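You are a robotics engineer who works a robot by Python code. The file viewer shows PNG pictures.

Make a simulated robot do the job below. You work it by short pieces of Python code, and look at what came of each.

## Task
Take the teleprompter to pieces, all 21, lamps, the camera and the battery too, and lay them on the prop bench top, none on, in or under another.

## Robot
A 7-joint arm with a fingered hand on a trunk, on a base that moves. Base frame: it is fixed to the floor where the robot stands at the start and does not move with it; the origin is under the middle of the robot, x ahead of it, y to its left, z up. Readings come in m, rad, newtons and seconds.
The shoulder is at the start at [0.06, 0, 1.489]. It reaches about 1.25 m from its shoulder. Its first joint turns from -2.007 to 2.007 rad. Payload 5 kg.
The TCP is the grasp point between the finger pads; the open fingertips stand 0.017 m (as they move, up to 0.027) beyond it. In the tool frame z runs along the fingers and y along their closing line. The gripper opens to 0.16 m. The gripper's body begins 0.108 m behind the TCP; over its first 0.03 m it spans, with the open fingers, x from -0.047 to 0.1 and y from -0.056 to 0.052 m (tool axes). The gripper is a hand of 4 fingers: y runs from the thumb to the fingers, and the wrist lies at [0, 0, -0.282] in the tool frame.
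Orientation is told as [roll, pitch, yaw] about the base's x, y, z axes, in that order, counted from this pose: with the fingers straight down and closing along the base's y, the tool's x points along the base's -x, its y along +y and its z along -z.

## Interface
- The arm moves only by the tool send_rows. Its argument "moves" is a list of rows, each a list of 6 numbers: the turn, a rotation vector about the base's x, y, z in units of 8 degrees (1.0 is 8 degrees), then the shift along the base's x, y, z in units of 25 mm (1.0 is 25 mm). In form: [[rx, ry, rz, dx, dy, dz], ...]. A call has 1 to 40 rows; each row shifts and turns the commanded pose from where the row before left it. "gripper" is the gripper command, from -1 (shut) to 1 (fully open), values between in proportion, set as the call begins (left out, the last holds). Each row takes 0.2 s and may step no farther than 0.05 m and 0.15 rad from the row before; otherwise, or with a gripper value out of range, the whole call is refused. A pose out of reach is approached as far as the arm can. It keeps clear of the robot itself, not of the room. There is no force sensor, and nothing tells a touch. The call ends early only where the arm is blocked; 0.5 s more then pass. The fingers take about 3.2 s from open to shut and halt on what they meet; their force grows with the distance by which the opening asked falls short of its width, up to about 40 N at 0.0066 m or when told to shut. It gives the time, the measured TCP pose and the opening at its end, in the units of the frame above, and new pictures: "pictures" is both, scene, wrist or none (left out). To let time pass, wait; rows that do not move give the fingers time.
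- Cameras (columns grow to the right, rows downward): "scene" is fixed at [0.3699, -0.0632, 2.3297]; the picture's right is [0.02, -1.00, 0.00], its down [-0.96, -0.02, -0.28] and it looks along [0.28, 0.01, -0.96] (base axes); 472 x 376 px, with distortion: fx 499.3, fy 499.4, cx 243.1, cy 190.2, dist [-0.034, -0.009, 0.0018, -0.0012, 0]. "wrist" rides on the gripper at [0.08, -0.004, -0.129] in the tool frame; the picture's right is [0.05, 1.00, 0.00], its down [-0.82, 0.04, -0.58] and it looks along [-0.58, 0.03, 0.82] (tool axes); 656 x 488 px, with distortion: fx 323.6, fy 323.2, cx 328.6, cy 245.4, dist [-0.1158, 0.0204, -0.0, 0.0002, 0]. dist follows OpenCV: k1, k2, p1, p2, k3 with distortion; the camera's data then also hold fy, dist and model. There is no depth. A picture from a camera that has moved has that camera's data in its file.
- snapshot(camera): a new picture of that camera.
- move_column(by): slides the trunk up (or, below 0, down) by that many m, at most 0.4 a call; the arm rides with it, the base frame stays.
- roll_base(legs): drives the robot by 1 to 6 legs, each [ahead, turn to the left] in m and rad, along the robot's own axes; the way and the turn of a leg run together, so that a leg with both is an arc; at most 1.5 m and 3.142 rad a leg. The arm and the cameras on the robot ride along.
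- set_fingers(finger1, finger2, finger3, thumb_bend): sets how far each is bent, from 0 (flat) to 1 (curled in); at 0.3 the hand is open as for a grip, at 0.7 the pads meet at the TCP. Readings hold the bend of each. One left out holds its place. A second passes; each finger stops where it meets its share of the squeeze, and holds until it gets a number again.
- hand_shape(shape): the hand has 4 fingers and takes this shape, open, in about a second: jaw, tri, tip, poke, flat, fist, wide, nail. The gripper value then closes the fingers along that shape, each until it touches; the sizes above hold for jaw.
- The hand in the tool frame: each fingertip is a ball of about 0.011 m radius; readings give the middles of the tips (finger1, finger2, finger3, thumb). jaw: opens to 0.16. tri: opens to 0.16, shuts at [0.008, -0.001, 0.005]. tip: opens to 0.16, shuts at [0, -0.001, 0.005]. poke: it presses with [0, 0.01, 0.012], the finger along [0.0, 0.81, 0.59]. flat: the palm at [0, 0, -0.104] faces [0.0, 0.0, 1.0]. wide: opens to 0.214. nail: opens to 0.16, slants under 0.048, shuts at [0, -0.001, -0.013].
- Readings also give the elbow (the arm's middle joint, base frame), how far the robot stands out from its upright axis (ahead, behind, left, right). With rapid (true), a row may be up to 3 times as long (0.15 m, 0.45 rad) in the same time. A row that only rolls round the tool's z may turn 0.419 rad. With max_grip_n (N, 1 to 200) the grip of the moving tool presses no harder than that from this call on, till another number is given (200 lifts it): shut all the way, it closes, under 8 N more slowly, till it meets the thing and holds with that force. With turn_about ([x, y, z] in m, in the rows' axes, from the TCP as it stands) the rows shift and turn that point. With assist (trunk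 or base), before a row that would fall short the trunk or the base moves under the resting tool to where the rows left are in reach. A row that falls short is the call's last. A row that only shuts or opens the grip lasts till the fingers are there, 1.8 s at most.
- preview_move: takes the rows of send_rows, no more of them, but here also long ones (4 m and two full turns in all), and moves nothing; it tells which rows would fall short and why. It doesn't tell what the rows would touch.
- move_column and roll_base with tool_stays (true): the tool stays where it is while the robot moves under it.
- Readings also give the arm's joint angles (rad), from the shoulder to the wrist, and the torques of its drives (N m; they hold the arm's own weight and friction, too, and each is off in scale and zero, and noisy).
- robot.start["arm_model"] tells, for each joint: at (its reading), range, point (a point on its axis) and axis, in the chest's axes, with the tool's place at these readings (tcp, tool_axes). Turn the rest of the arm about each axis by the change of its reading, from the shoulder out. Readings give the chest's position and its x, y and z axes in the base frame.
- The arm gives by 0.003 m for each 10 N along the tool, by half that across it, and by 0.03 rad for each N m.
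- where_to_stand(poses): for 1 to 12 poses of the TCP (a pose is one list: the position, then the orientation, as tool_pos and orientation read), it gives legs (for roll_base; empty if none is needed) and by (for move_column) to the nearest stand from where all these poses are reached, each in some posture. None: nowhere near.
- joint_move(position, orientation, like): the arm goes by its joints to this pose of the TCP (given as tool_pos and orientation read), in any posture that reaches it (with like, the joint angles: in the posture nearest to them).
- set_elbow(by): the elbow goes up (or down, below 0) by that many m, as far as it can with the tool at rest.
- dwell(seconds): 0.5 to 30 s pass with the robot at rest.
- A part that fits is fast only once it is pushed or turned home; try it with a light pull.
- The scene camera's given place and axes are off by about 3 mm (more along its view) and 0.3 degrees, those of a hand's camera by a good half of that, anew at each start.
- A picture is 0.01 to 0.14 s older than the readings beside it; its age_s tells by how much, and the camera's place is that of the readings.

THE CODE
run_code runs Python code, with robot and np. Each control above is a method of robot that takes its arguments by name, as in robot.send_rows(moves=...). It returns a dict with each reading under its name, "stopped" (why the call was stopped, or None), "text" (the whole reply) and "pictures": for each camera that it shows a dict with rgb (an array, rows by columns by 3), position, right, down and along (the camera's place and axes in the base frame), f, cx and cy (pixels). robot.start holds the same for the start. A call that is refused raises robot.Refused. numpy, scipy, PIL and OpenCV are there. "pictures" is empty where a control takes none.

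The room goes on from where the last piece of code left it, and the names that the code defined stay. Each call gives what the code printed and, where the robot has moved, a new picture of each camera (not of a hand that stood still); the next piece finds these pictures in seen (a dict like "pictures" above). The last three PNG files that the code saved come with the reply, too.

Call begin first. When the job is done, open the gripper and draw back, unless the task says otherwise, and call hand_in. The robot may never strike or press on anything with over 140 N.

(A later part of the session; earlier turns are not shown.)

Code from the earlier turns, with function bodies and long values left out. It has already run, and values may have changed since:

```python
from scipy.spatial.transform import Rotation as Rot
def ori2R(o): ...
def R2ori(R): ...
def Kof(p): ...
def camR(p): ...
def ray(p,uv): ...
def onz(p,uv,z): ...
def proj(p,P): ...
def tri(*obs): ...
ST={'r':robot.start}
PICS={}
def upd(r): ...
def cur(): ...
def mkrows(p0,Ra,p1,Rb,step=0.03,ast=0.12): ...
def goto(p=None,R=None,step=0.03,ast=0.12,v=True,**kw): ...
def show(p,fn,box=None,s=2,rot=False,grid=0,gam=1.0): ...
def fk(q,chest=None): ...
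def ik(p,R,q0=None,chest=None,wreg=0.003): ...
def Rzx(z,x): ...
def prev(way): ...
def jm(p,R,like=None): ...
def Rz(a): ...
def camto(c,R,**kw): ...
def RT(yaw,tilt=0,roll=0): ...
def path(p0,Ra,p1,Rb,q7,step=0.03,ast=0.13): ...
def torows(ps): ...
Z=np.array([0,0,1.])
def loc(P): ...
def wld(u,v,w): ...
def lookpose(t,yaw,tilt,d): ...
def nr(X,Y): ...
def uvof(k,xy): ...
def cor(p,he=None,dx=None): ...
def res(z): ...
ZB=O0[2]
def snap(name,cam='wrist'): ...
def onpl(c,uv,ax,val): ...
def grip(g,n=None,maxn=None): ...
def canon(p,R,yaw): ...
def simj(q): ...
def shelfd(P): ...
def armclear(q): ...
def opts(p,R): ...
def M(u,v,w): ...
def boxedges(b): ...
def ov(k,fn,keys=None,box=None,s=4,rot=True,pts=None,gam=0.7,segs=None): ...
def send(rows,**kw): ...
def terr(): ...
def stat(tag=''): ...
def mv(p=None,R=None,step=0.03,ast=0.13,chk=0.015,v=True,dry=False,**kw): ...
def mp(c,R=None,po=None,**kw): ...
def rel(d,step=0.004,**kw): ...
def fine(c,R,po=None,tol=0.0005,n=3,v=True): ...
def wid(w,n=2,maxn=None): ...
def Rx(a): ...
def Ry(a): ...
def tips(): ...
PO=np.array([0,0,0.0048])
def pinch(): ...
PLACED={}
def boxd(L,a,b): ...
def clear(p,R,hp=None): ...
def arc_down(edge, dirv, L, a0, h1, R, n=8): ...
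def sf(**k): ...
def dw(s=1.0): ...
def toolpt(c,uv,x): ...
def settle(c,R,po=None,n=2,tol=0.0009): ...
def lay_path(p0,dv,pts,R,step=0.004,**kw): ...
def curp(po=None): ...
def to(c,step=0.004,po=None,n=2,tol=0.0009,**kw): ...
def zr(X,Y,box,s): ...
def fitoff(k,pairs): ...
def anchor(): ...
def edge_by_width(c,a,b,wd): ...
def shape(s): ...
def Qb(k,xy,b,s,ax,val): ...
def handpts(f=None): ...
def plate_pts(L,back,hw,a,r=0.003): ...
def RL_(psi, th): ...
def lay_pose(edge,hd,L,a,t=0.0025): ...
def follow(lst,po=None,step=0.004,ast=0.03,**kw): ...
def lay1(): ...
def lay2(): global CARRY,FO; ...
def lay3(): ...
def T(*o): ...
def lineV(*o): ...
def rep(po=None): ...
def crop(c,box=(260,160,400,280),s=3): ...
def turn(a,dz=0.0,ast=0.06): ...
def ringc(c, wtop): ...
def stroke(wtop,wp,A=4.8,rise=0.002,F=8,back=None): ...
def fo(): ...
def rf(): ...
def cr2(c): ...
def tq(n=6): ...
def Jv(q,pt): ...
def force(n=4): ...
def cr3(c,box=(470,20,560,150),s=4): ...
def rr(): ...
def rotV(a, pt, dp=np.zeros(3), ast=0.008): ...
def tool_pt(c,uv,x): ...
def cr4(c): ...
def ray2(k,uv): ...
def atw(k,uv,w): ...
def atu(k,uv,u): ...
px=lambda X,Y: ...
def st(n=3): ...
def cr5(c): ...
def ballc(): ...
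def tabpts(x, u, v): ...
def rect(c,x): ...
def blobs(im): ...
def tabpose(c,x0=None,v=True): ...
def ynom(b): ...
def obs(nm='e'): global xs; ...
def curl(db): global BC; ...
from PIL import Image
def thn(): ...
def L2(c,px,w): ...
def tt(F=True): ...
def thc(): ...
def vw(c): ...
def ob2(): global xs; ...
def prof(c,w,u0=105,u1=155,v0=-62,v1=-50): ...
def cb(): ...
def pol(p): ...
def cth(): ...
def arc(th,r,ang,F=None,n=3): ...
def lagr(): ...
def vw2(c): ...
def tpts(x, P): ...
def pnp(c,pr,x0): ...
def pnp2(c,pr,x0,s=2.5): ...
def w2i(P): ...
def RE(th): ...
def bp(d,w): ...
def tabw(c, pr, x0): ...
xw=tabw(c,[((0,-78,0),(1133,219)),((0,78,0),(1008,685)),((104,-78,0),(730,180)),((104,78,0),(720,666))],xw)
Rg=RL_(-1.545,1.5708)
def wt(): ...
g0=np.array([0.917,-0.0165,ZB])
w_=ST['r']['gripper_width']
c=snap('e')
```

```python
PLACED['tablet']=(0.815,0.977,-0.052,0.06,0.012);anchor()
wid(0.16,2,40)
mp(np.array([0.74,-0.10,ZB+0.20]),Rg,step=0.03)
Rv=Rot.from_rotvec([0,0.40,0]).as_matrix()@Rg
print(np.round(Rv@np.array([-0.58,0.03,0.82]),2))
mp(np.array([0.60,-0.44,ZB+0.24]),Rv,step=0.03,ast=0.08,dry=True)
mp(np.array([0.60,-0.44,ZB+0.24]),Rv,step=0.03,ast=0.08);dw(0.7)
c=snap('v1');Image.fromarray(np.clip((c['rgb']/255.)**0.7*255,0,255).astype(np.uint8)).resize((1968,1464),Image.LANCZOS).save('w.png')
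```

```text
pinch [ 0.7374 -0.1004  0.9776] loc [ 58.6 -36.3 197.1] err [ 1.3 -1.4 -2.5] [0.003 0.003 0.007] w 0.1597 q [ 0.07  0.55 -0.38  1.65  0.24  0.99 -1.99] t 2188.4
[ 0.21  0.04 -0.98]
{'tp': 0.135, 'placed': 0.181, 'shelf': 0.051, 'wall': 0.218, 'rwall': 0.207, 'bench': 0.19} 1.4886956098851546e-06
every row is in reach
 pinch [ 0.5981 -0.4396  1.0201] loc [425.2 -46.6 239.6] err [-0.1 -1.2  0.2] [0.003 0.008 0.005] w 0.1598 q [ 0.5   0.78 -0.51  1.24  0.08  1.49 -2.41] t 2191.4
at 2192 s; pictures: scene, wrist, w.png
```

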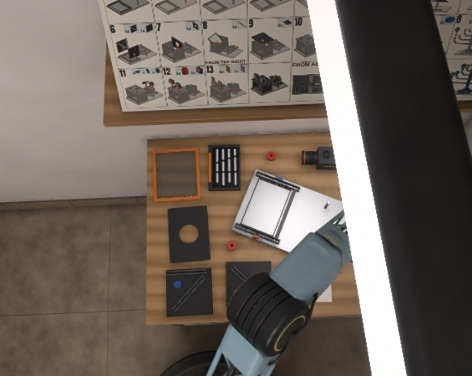

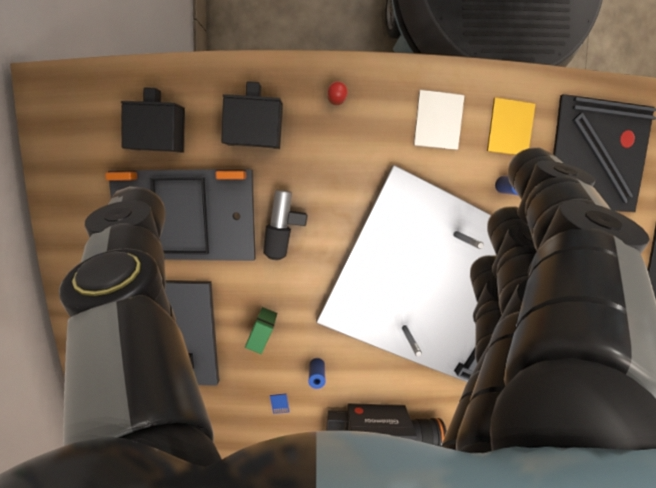

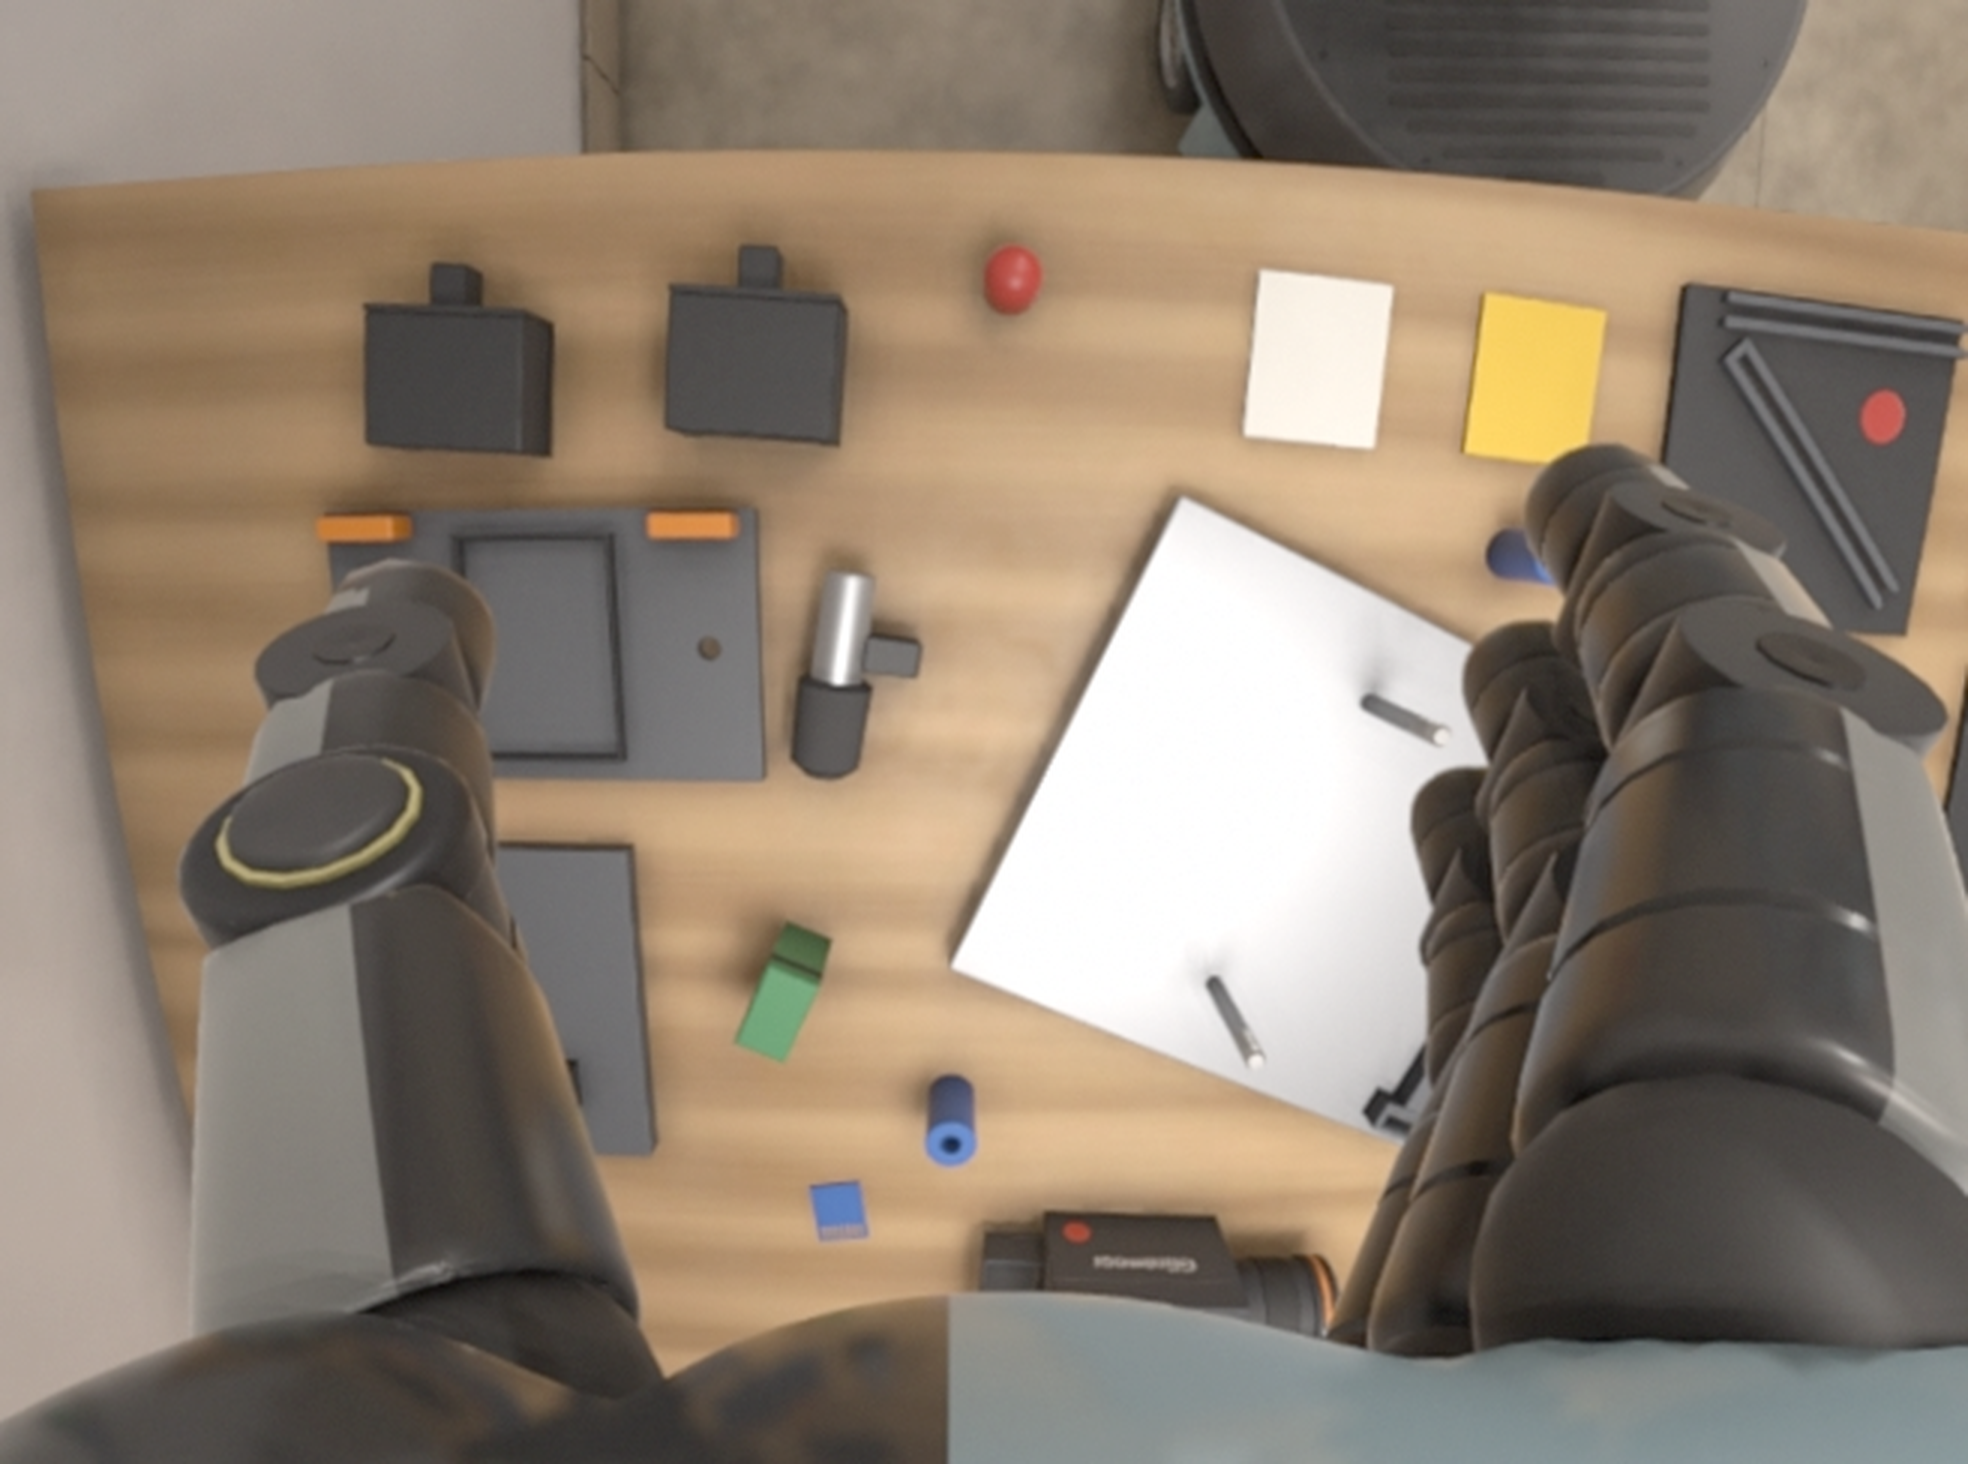

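```python
mp(np.array([0.63,-0.57,ZB+0.24]),Rot.from_rotvec([0,0.25,0]).as_matrix()@Rg,step=0.03,ast=0.08);dw(0.7)
c=snap('v2');Image.fromarray(np.clip((c['rgb']/255.)**0.7*255,0,255).astype(np.uint8)).resize((1640,1220),Image.LANCZOS).save('w.png')
print([(k,np.round(v['along'],1).tolist()) for k,v in PICS.items() if v['along'][2]>-0.4])
```

```text
pinch [ 0.63   -0.5703  1.0194] loc [536.1  29.3 238.9] err [-0.2  0.7 -0.5] [-0.005  0.001  0.004] w 0.1598 q [ 0.54  1.11 -1.09  0.85  0.69  1.66 -2.73] t 2195.1
[('b', [0.9, 0.0, -0.3]), ('p0', [1.0, -0.0, -0.3]), ('v4', [0.9, -0.2, -0.4]), ('sh', [0.6, 0.6, 0.6]), ('g4', [1.0, 0.1, -0.2])]
at 2196 s; pictures: scene, wrist, w.png
```

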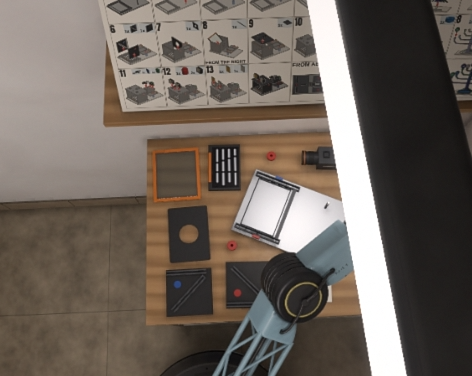

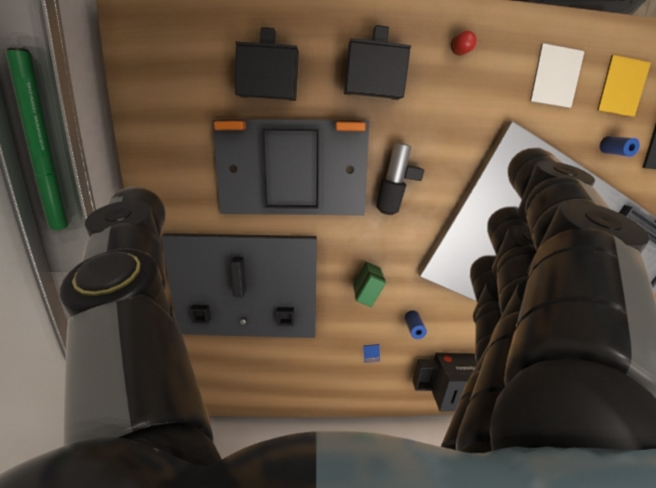

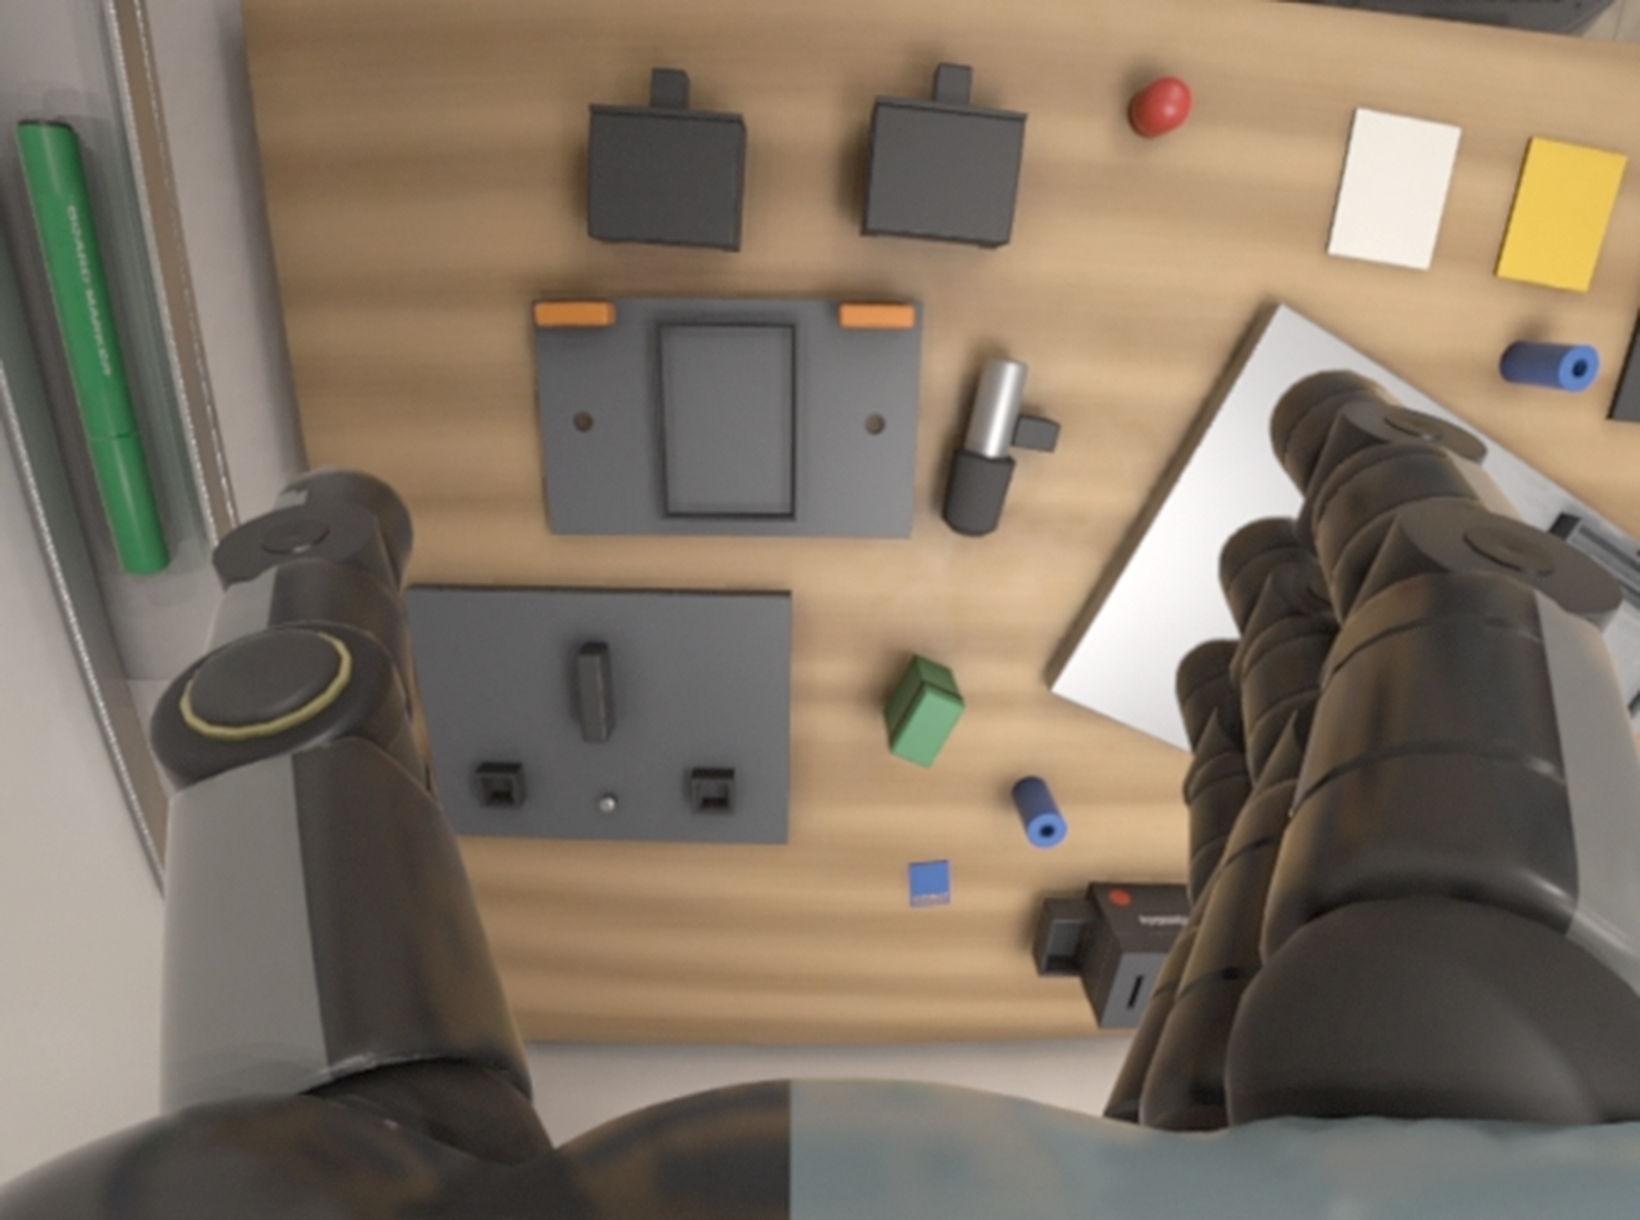

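```python
mp(np.array([0.50,-0.42,ZB+0.30]),Rg,step=0.03,ast=0.08);dw(2.0)
print(ST['r']['gripper_width'],ST['r']['elbow'])
for k in ('b','p0'):
    print(k,np.round(PICS[k]['position'],2));Image.fromarray(PICS[k]['rgb']).resize((1640,1220),Image.LANCZOS).save(k+'.png')
s_=snap('s','scene');Image.fromarray(s_['rgb'][:340,90:380]).resize((1305,1530),Image.LANCZOS).save('s.png')
```

```text
pinch [ 0.5047 -0.4188  1.0784] loc [ 438.7 -141.4  297.9] err [-3.1  4.4 -1.3] [ 0.002 -0.005  0.007] w 0.1598 q [ 0.1   0.62 -1.23  1.7   0.61  1.26 -2.92] t 2197.7
0.1598 [0.3665, 0.0126, 1.4715]
b [ 0.46 -0.11  1.31]
p0 [0.49 0.01 1.63]
at 2200 s; pictures: scene, wrist, b.png, p0.png, s.png
```

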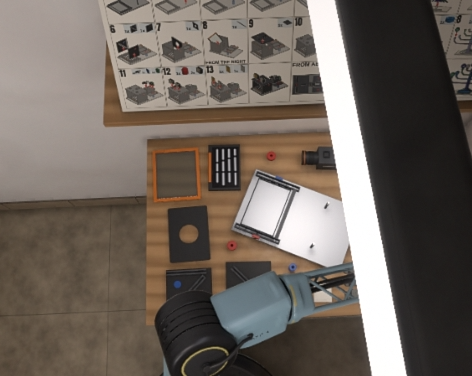

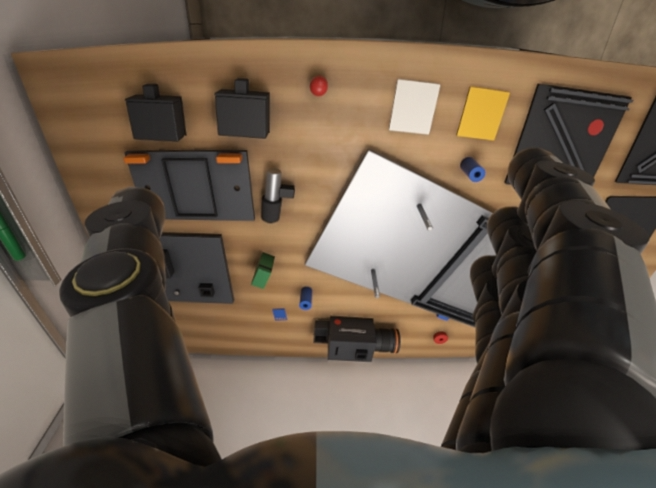

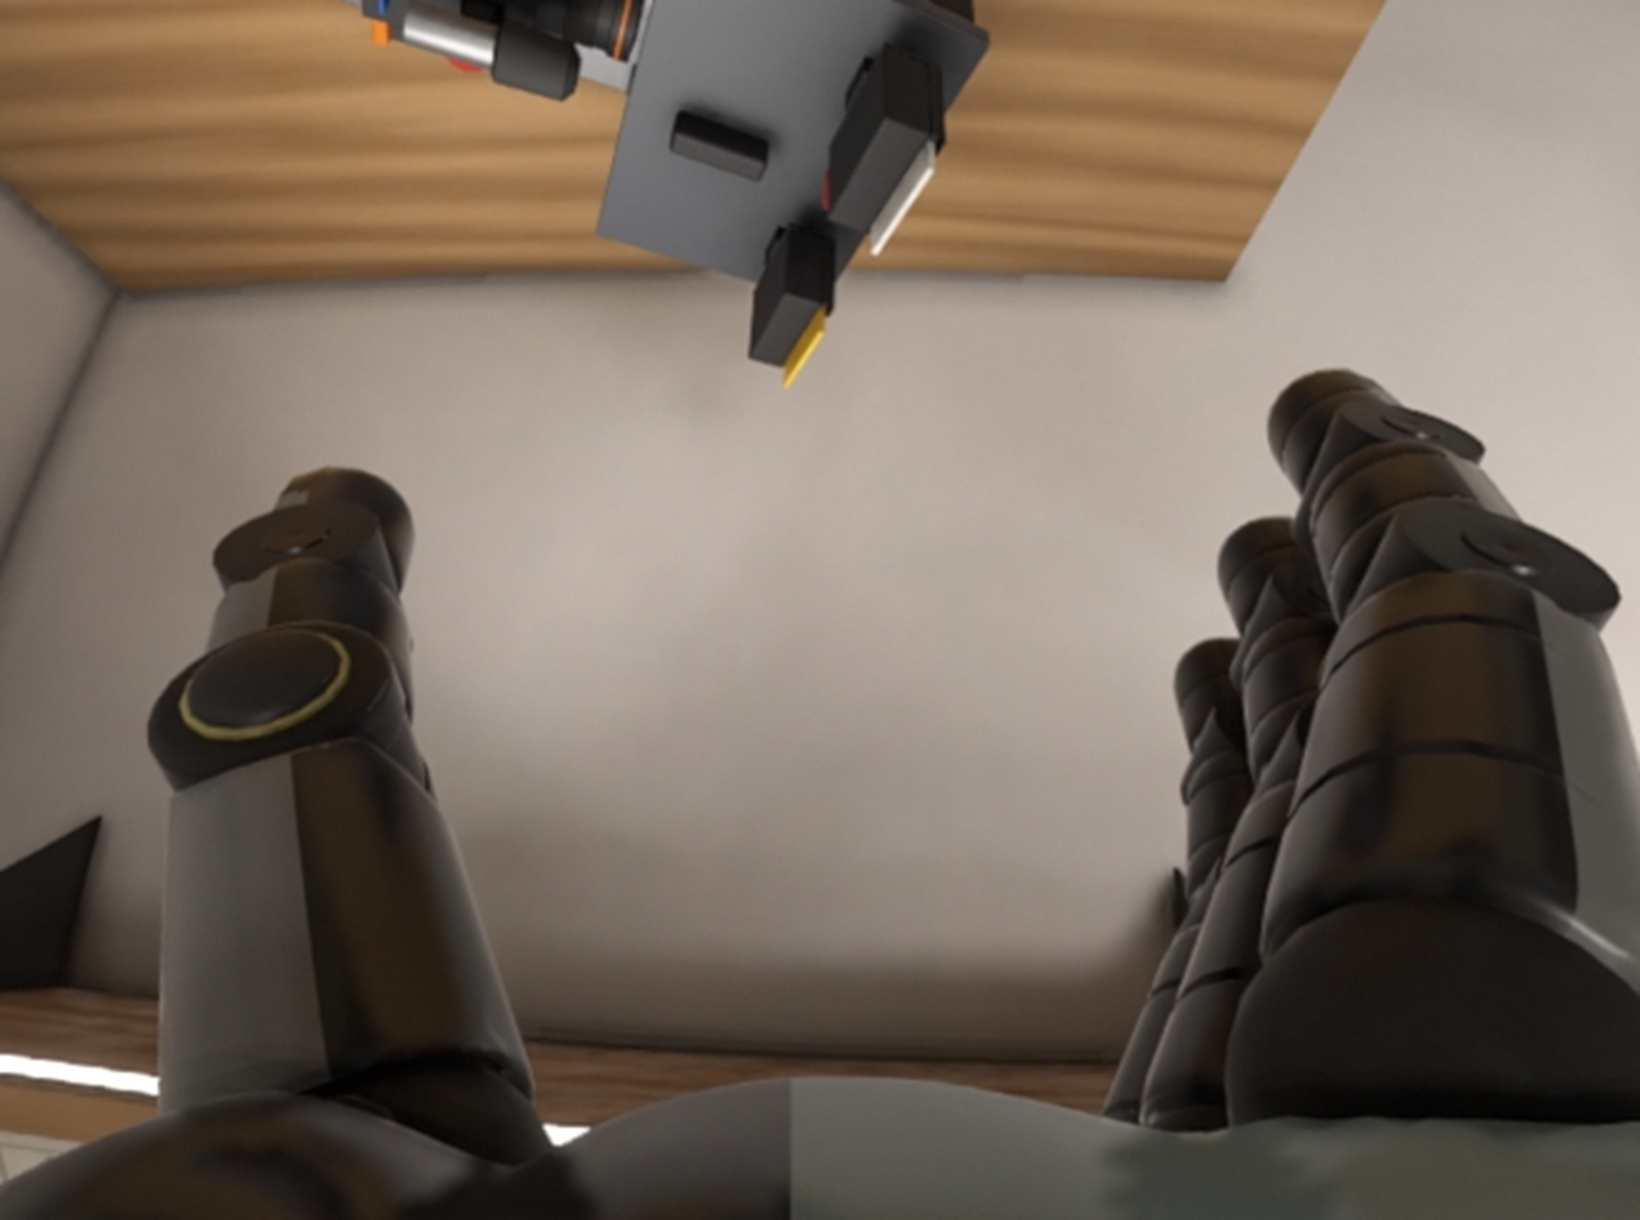

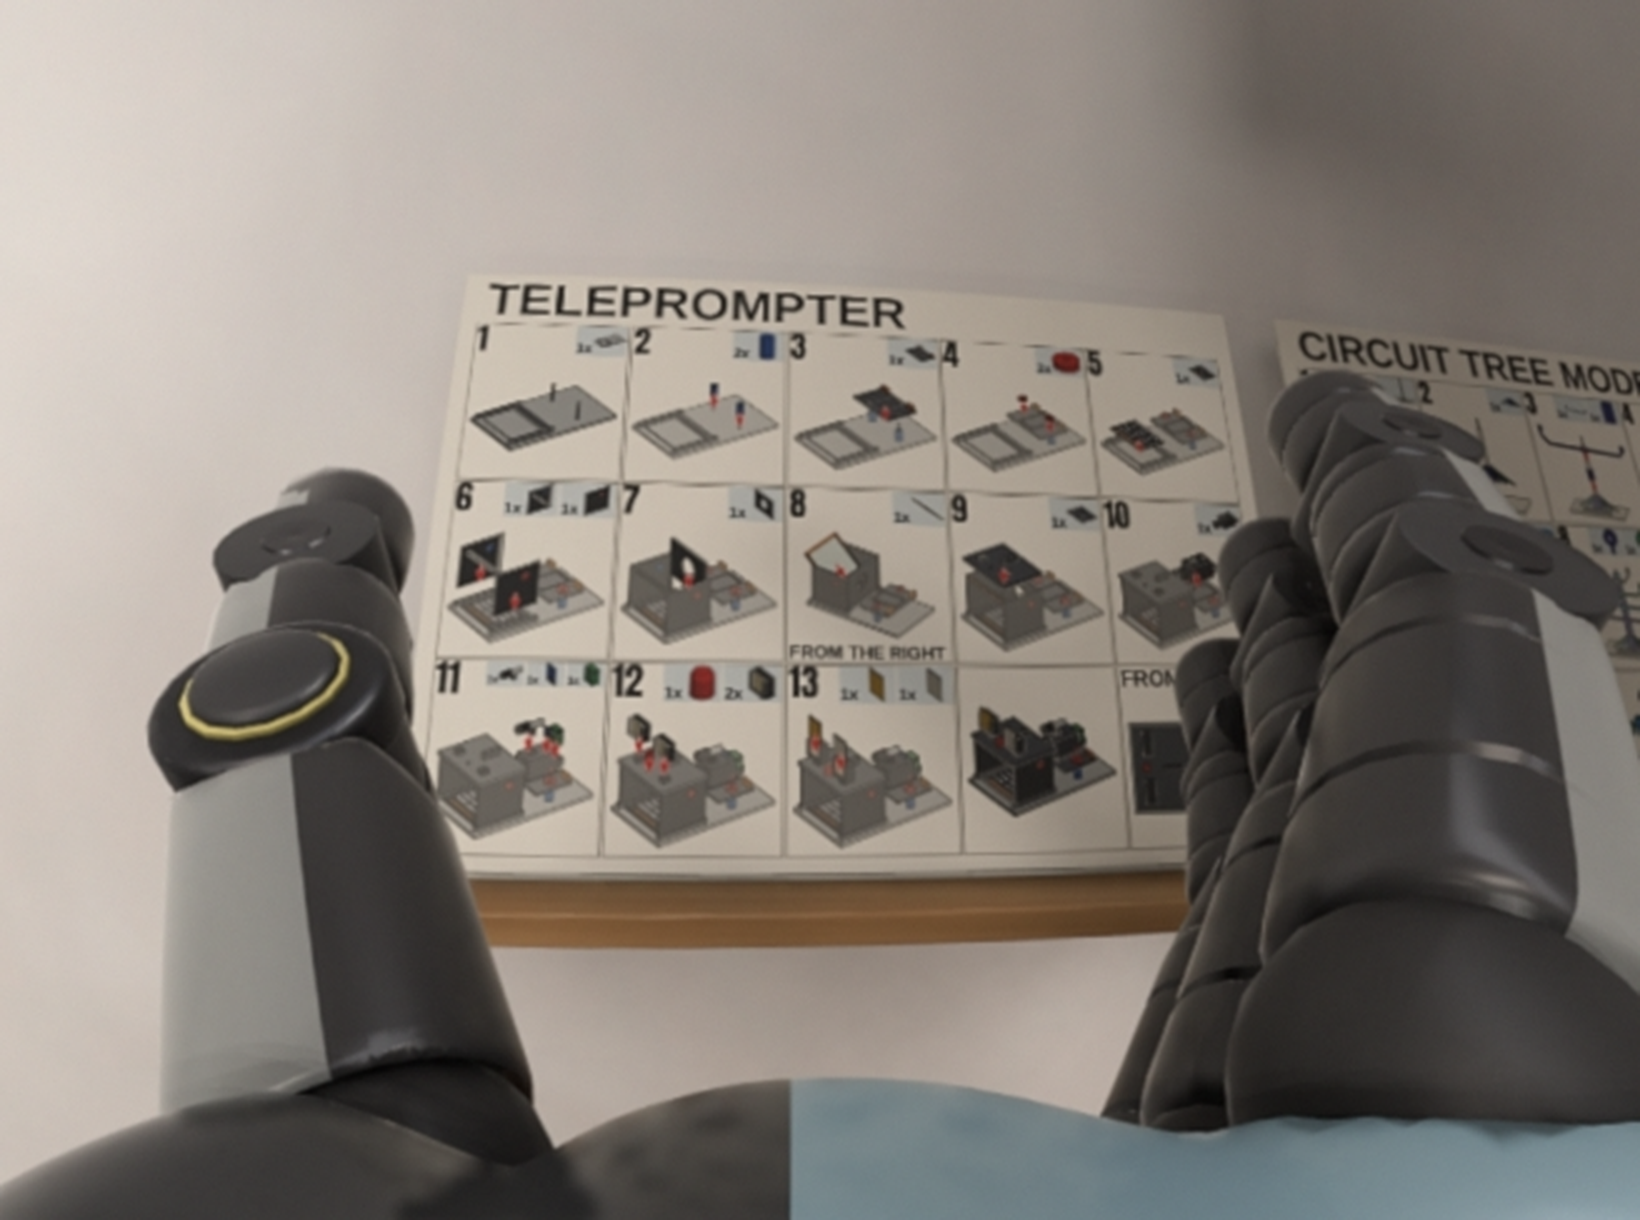

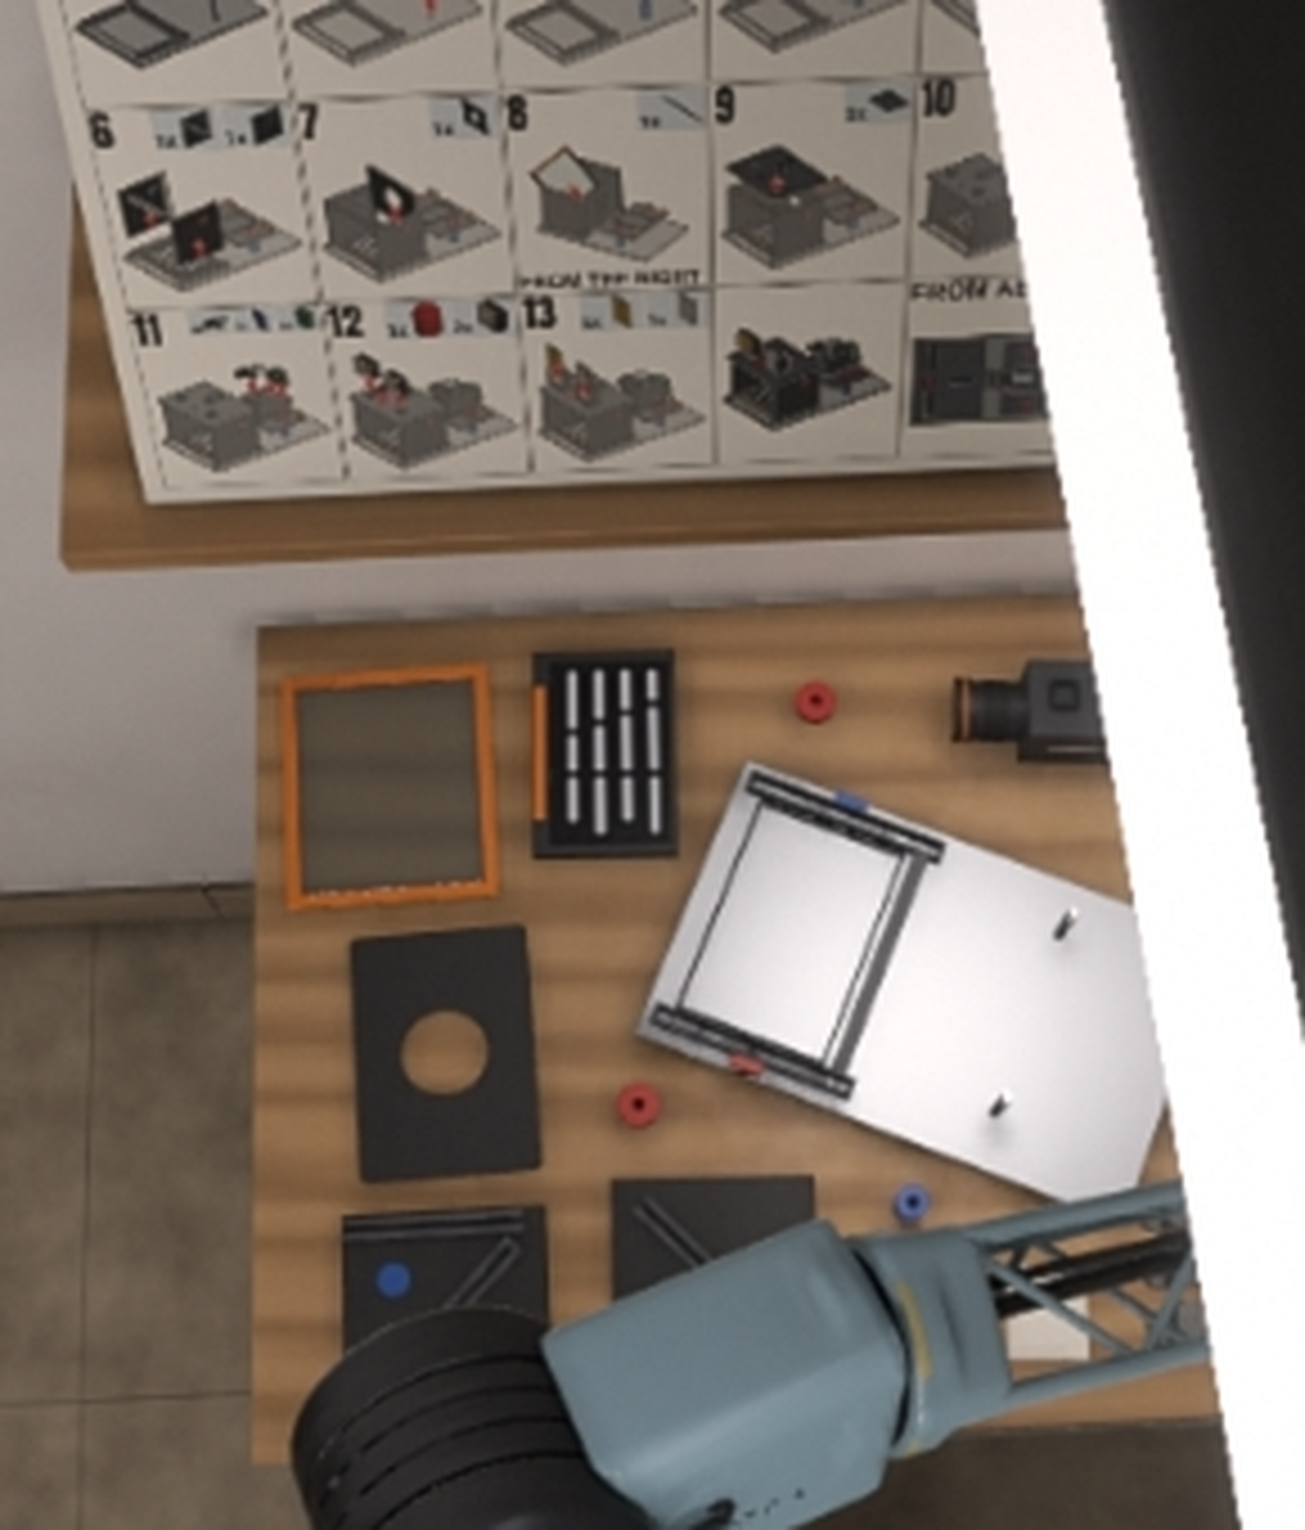

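Request:
hand_in()

```text
Handed in.
```

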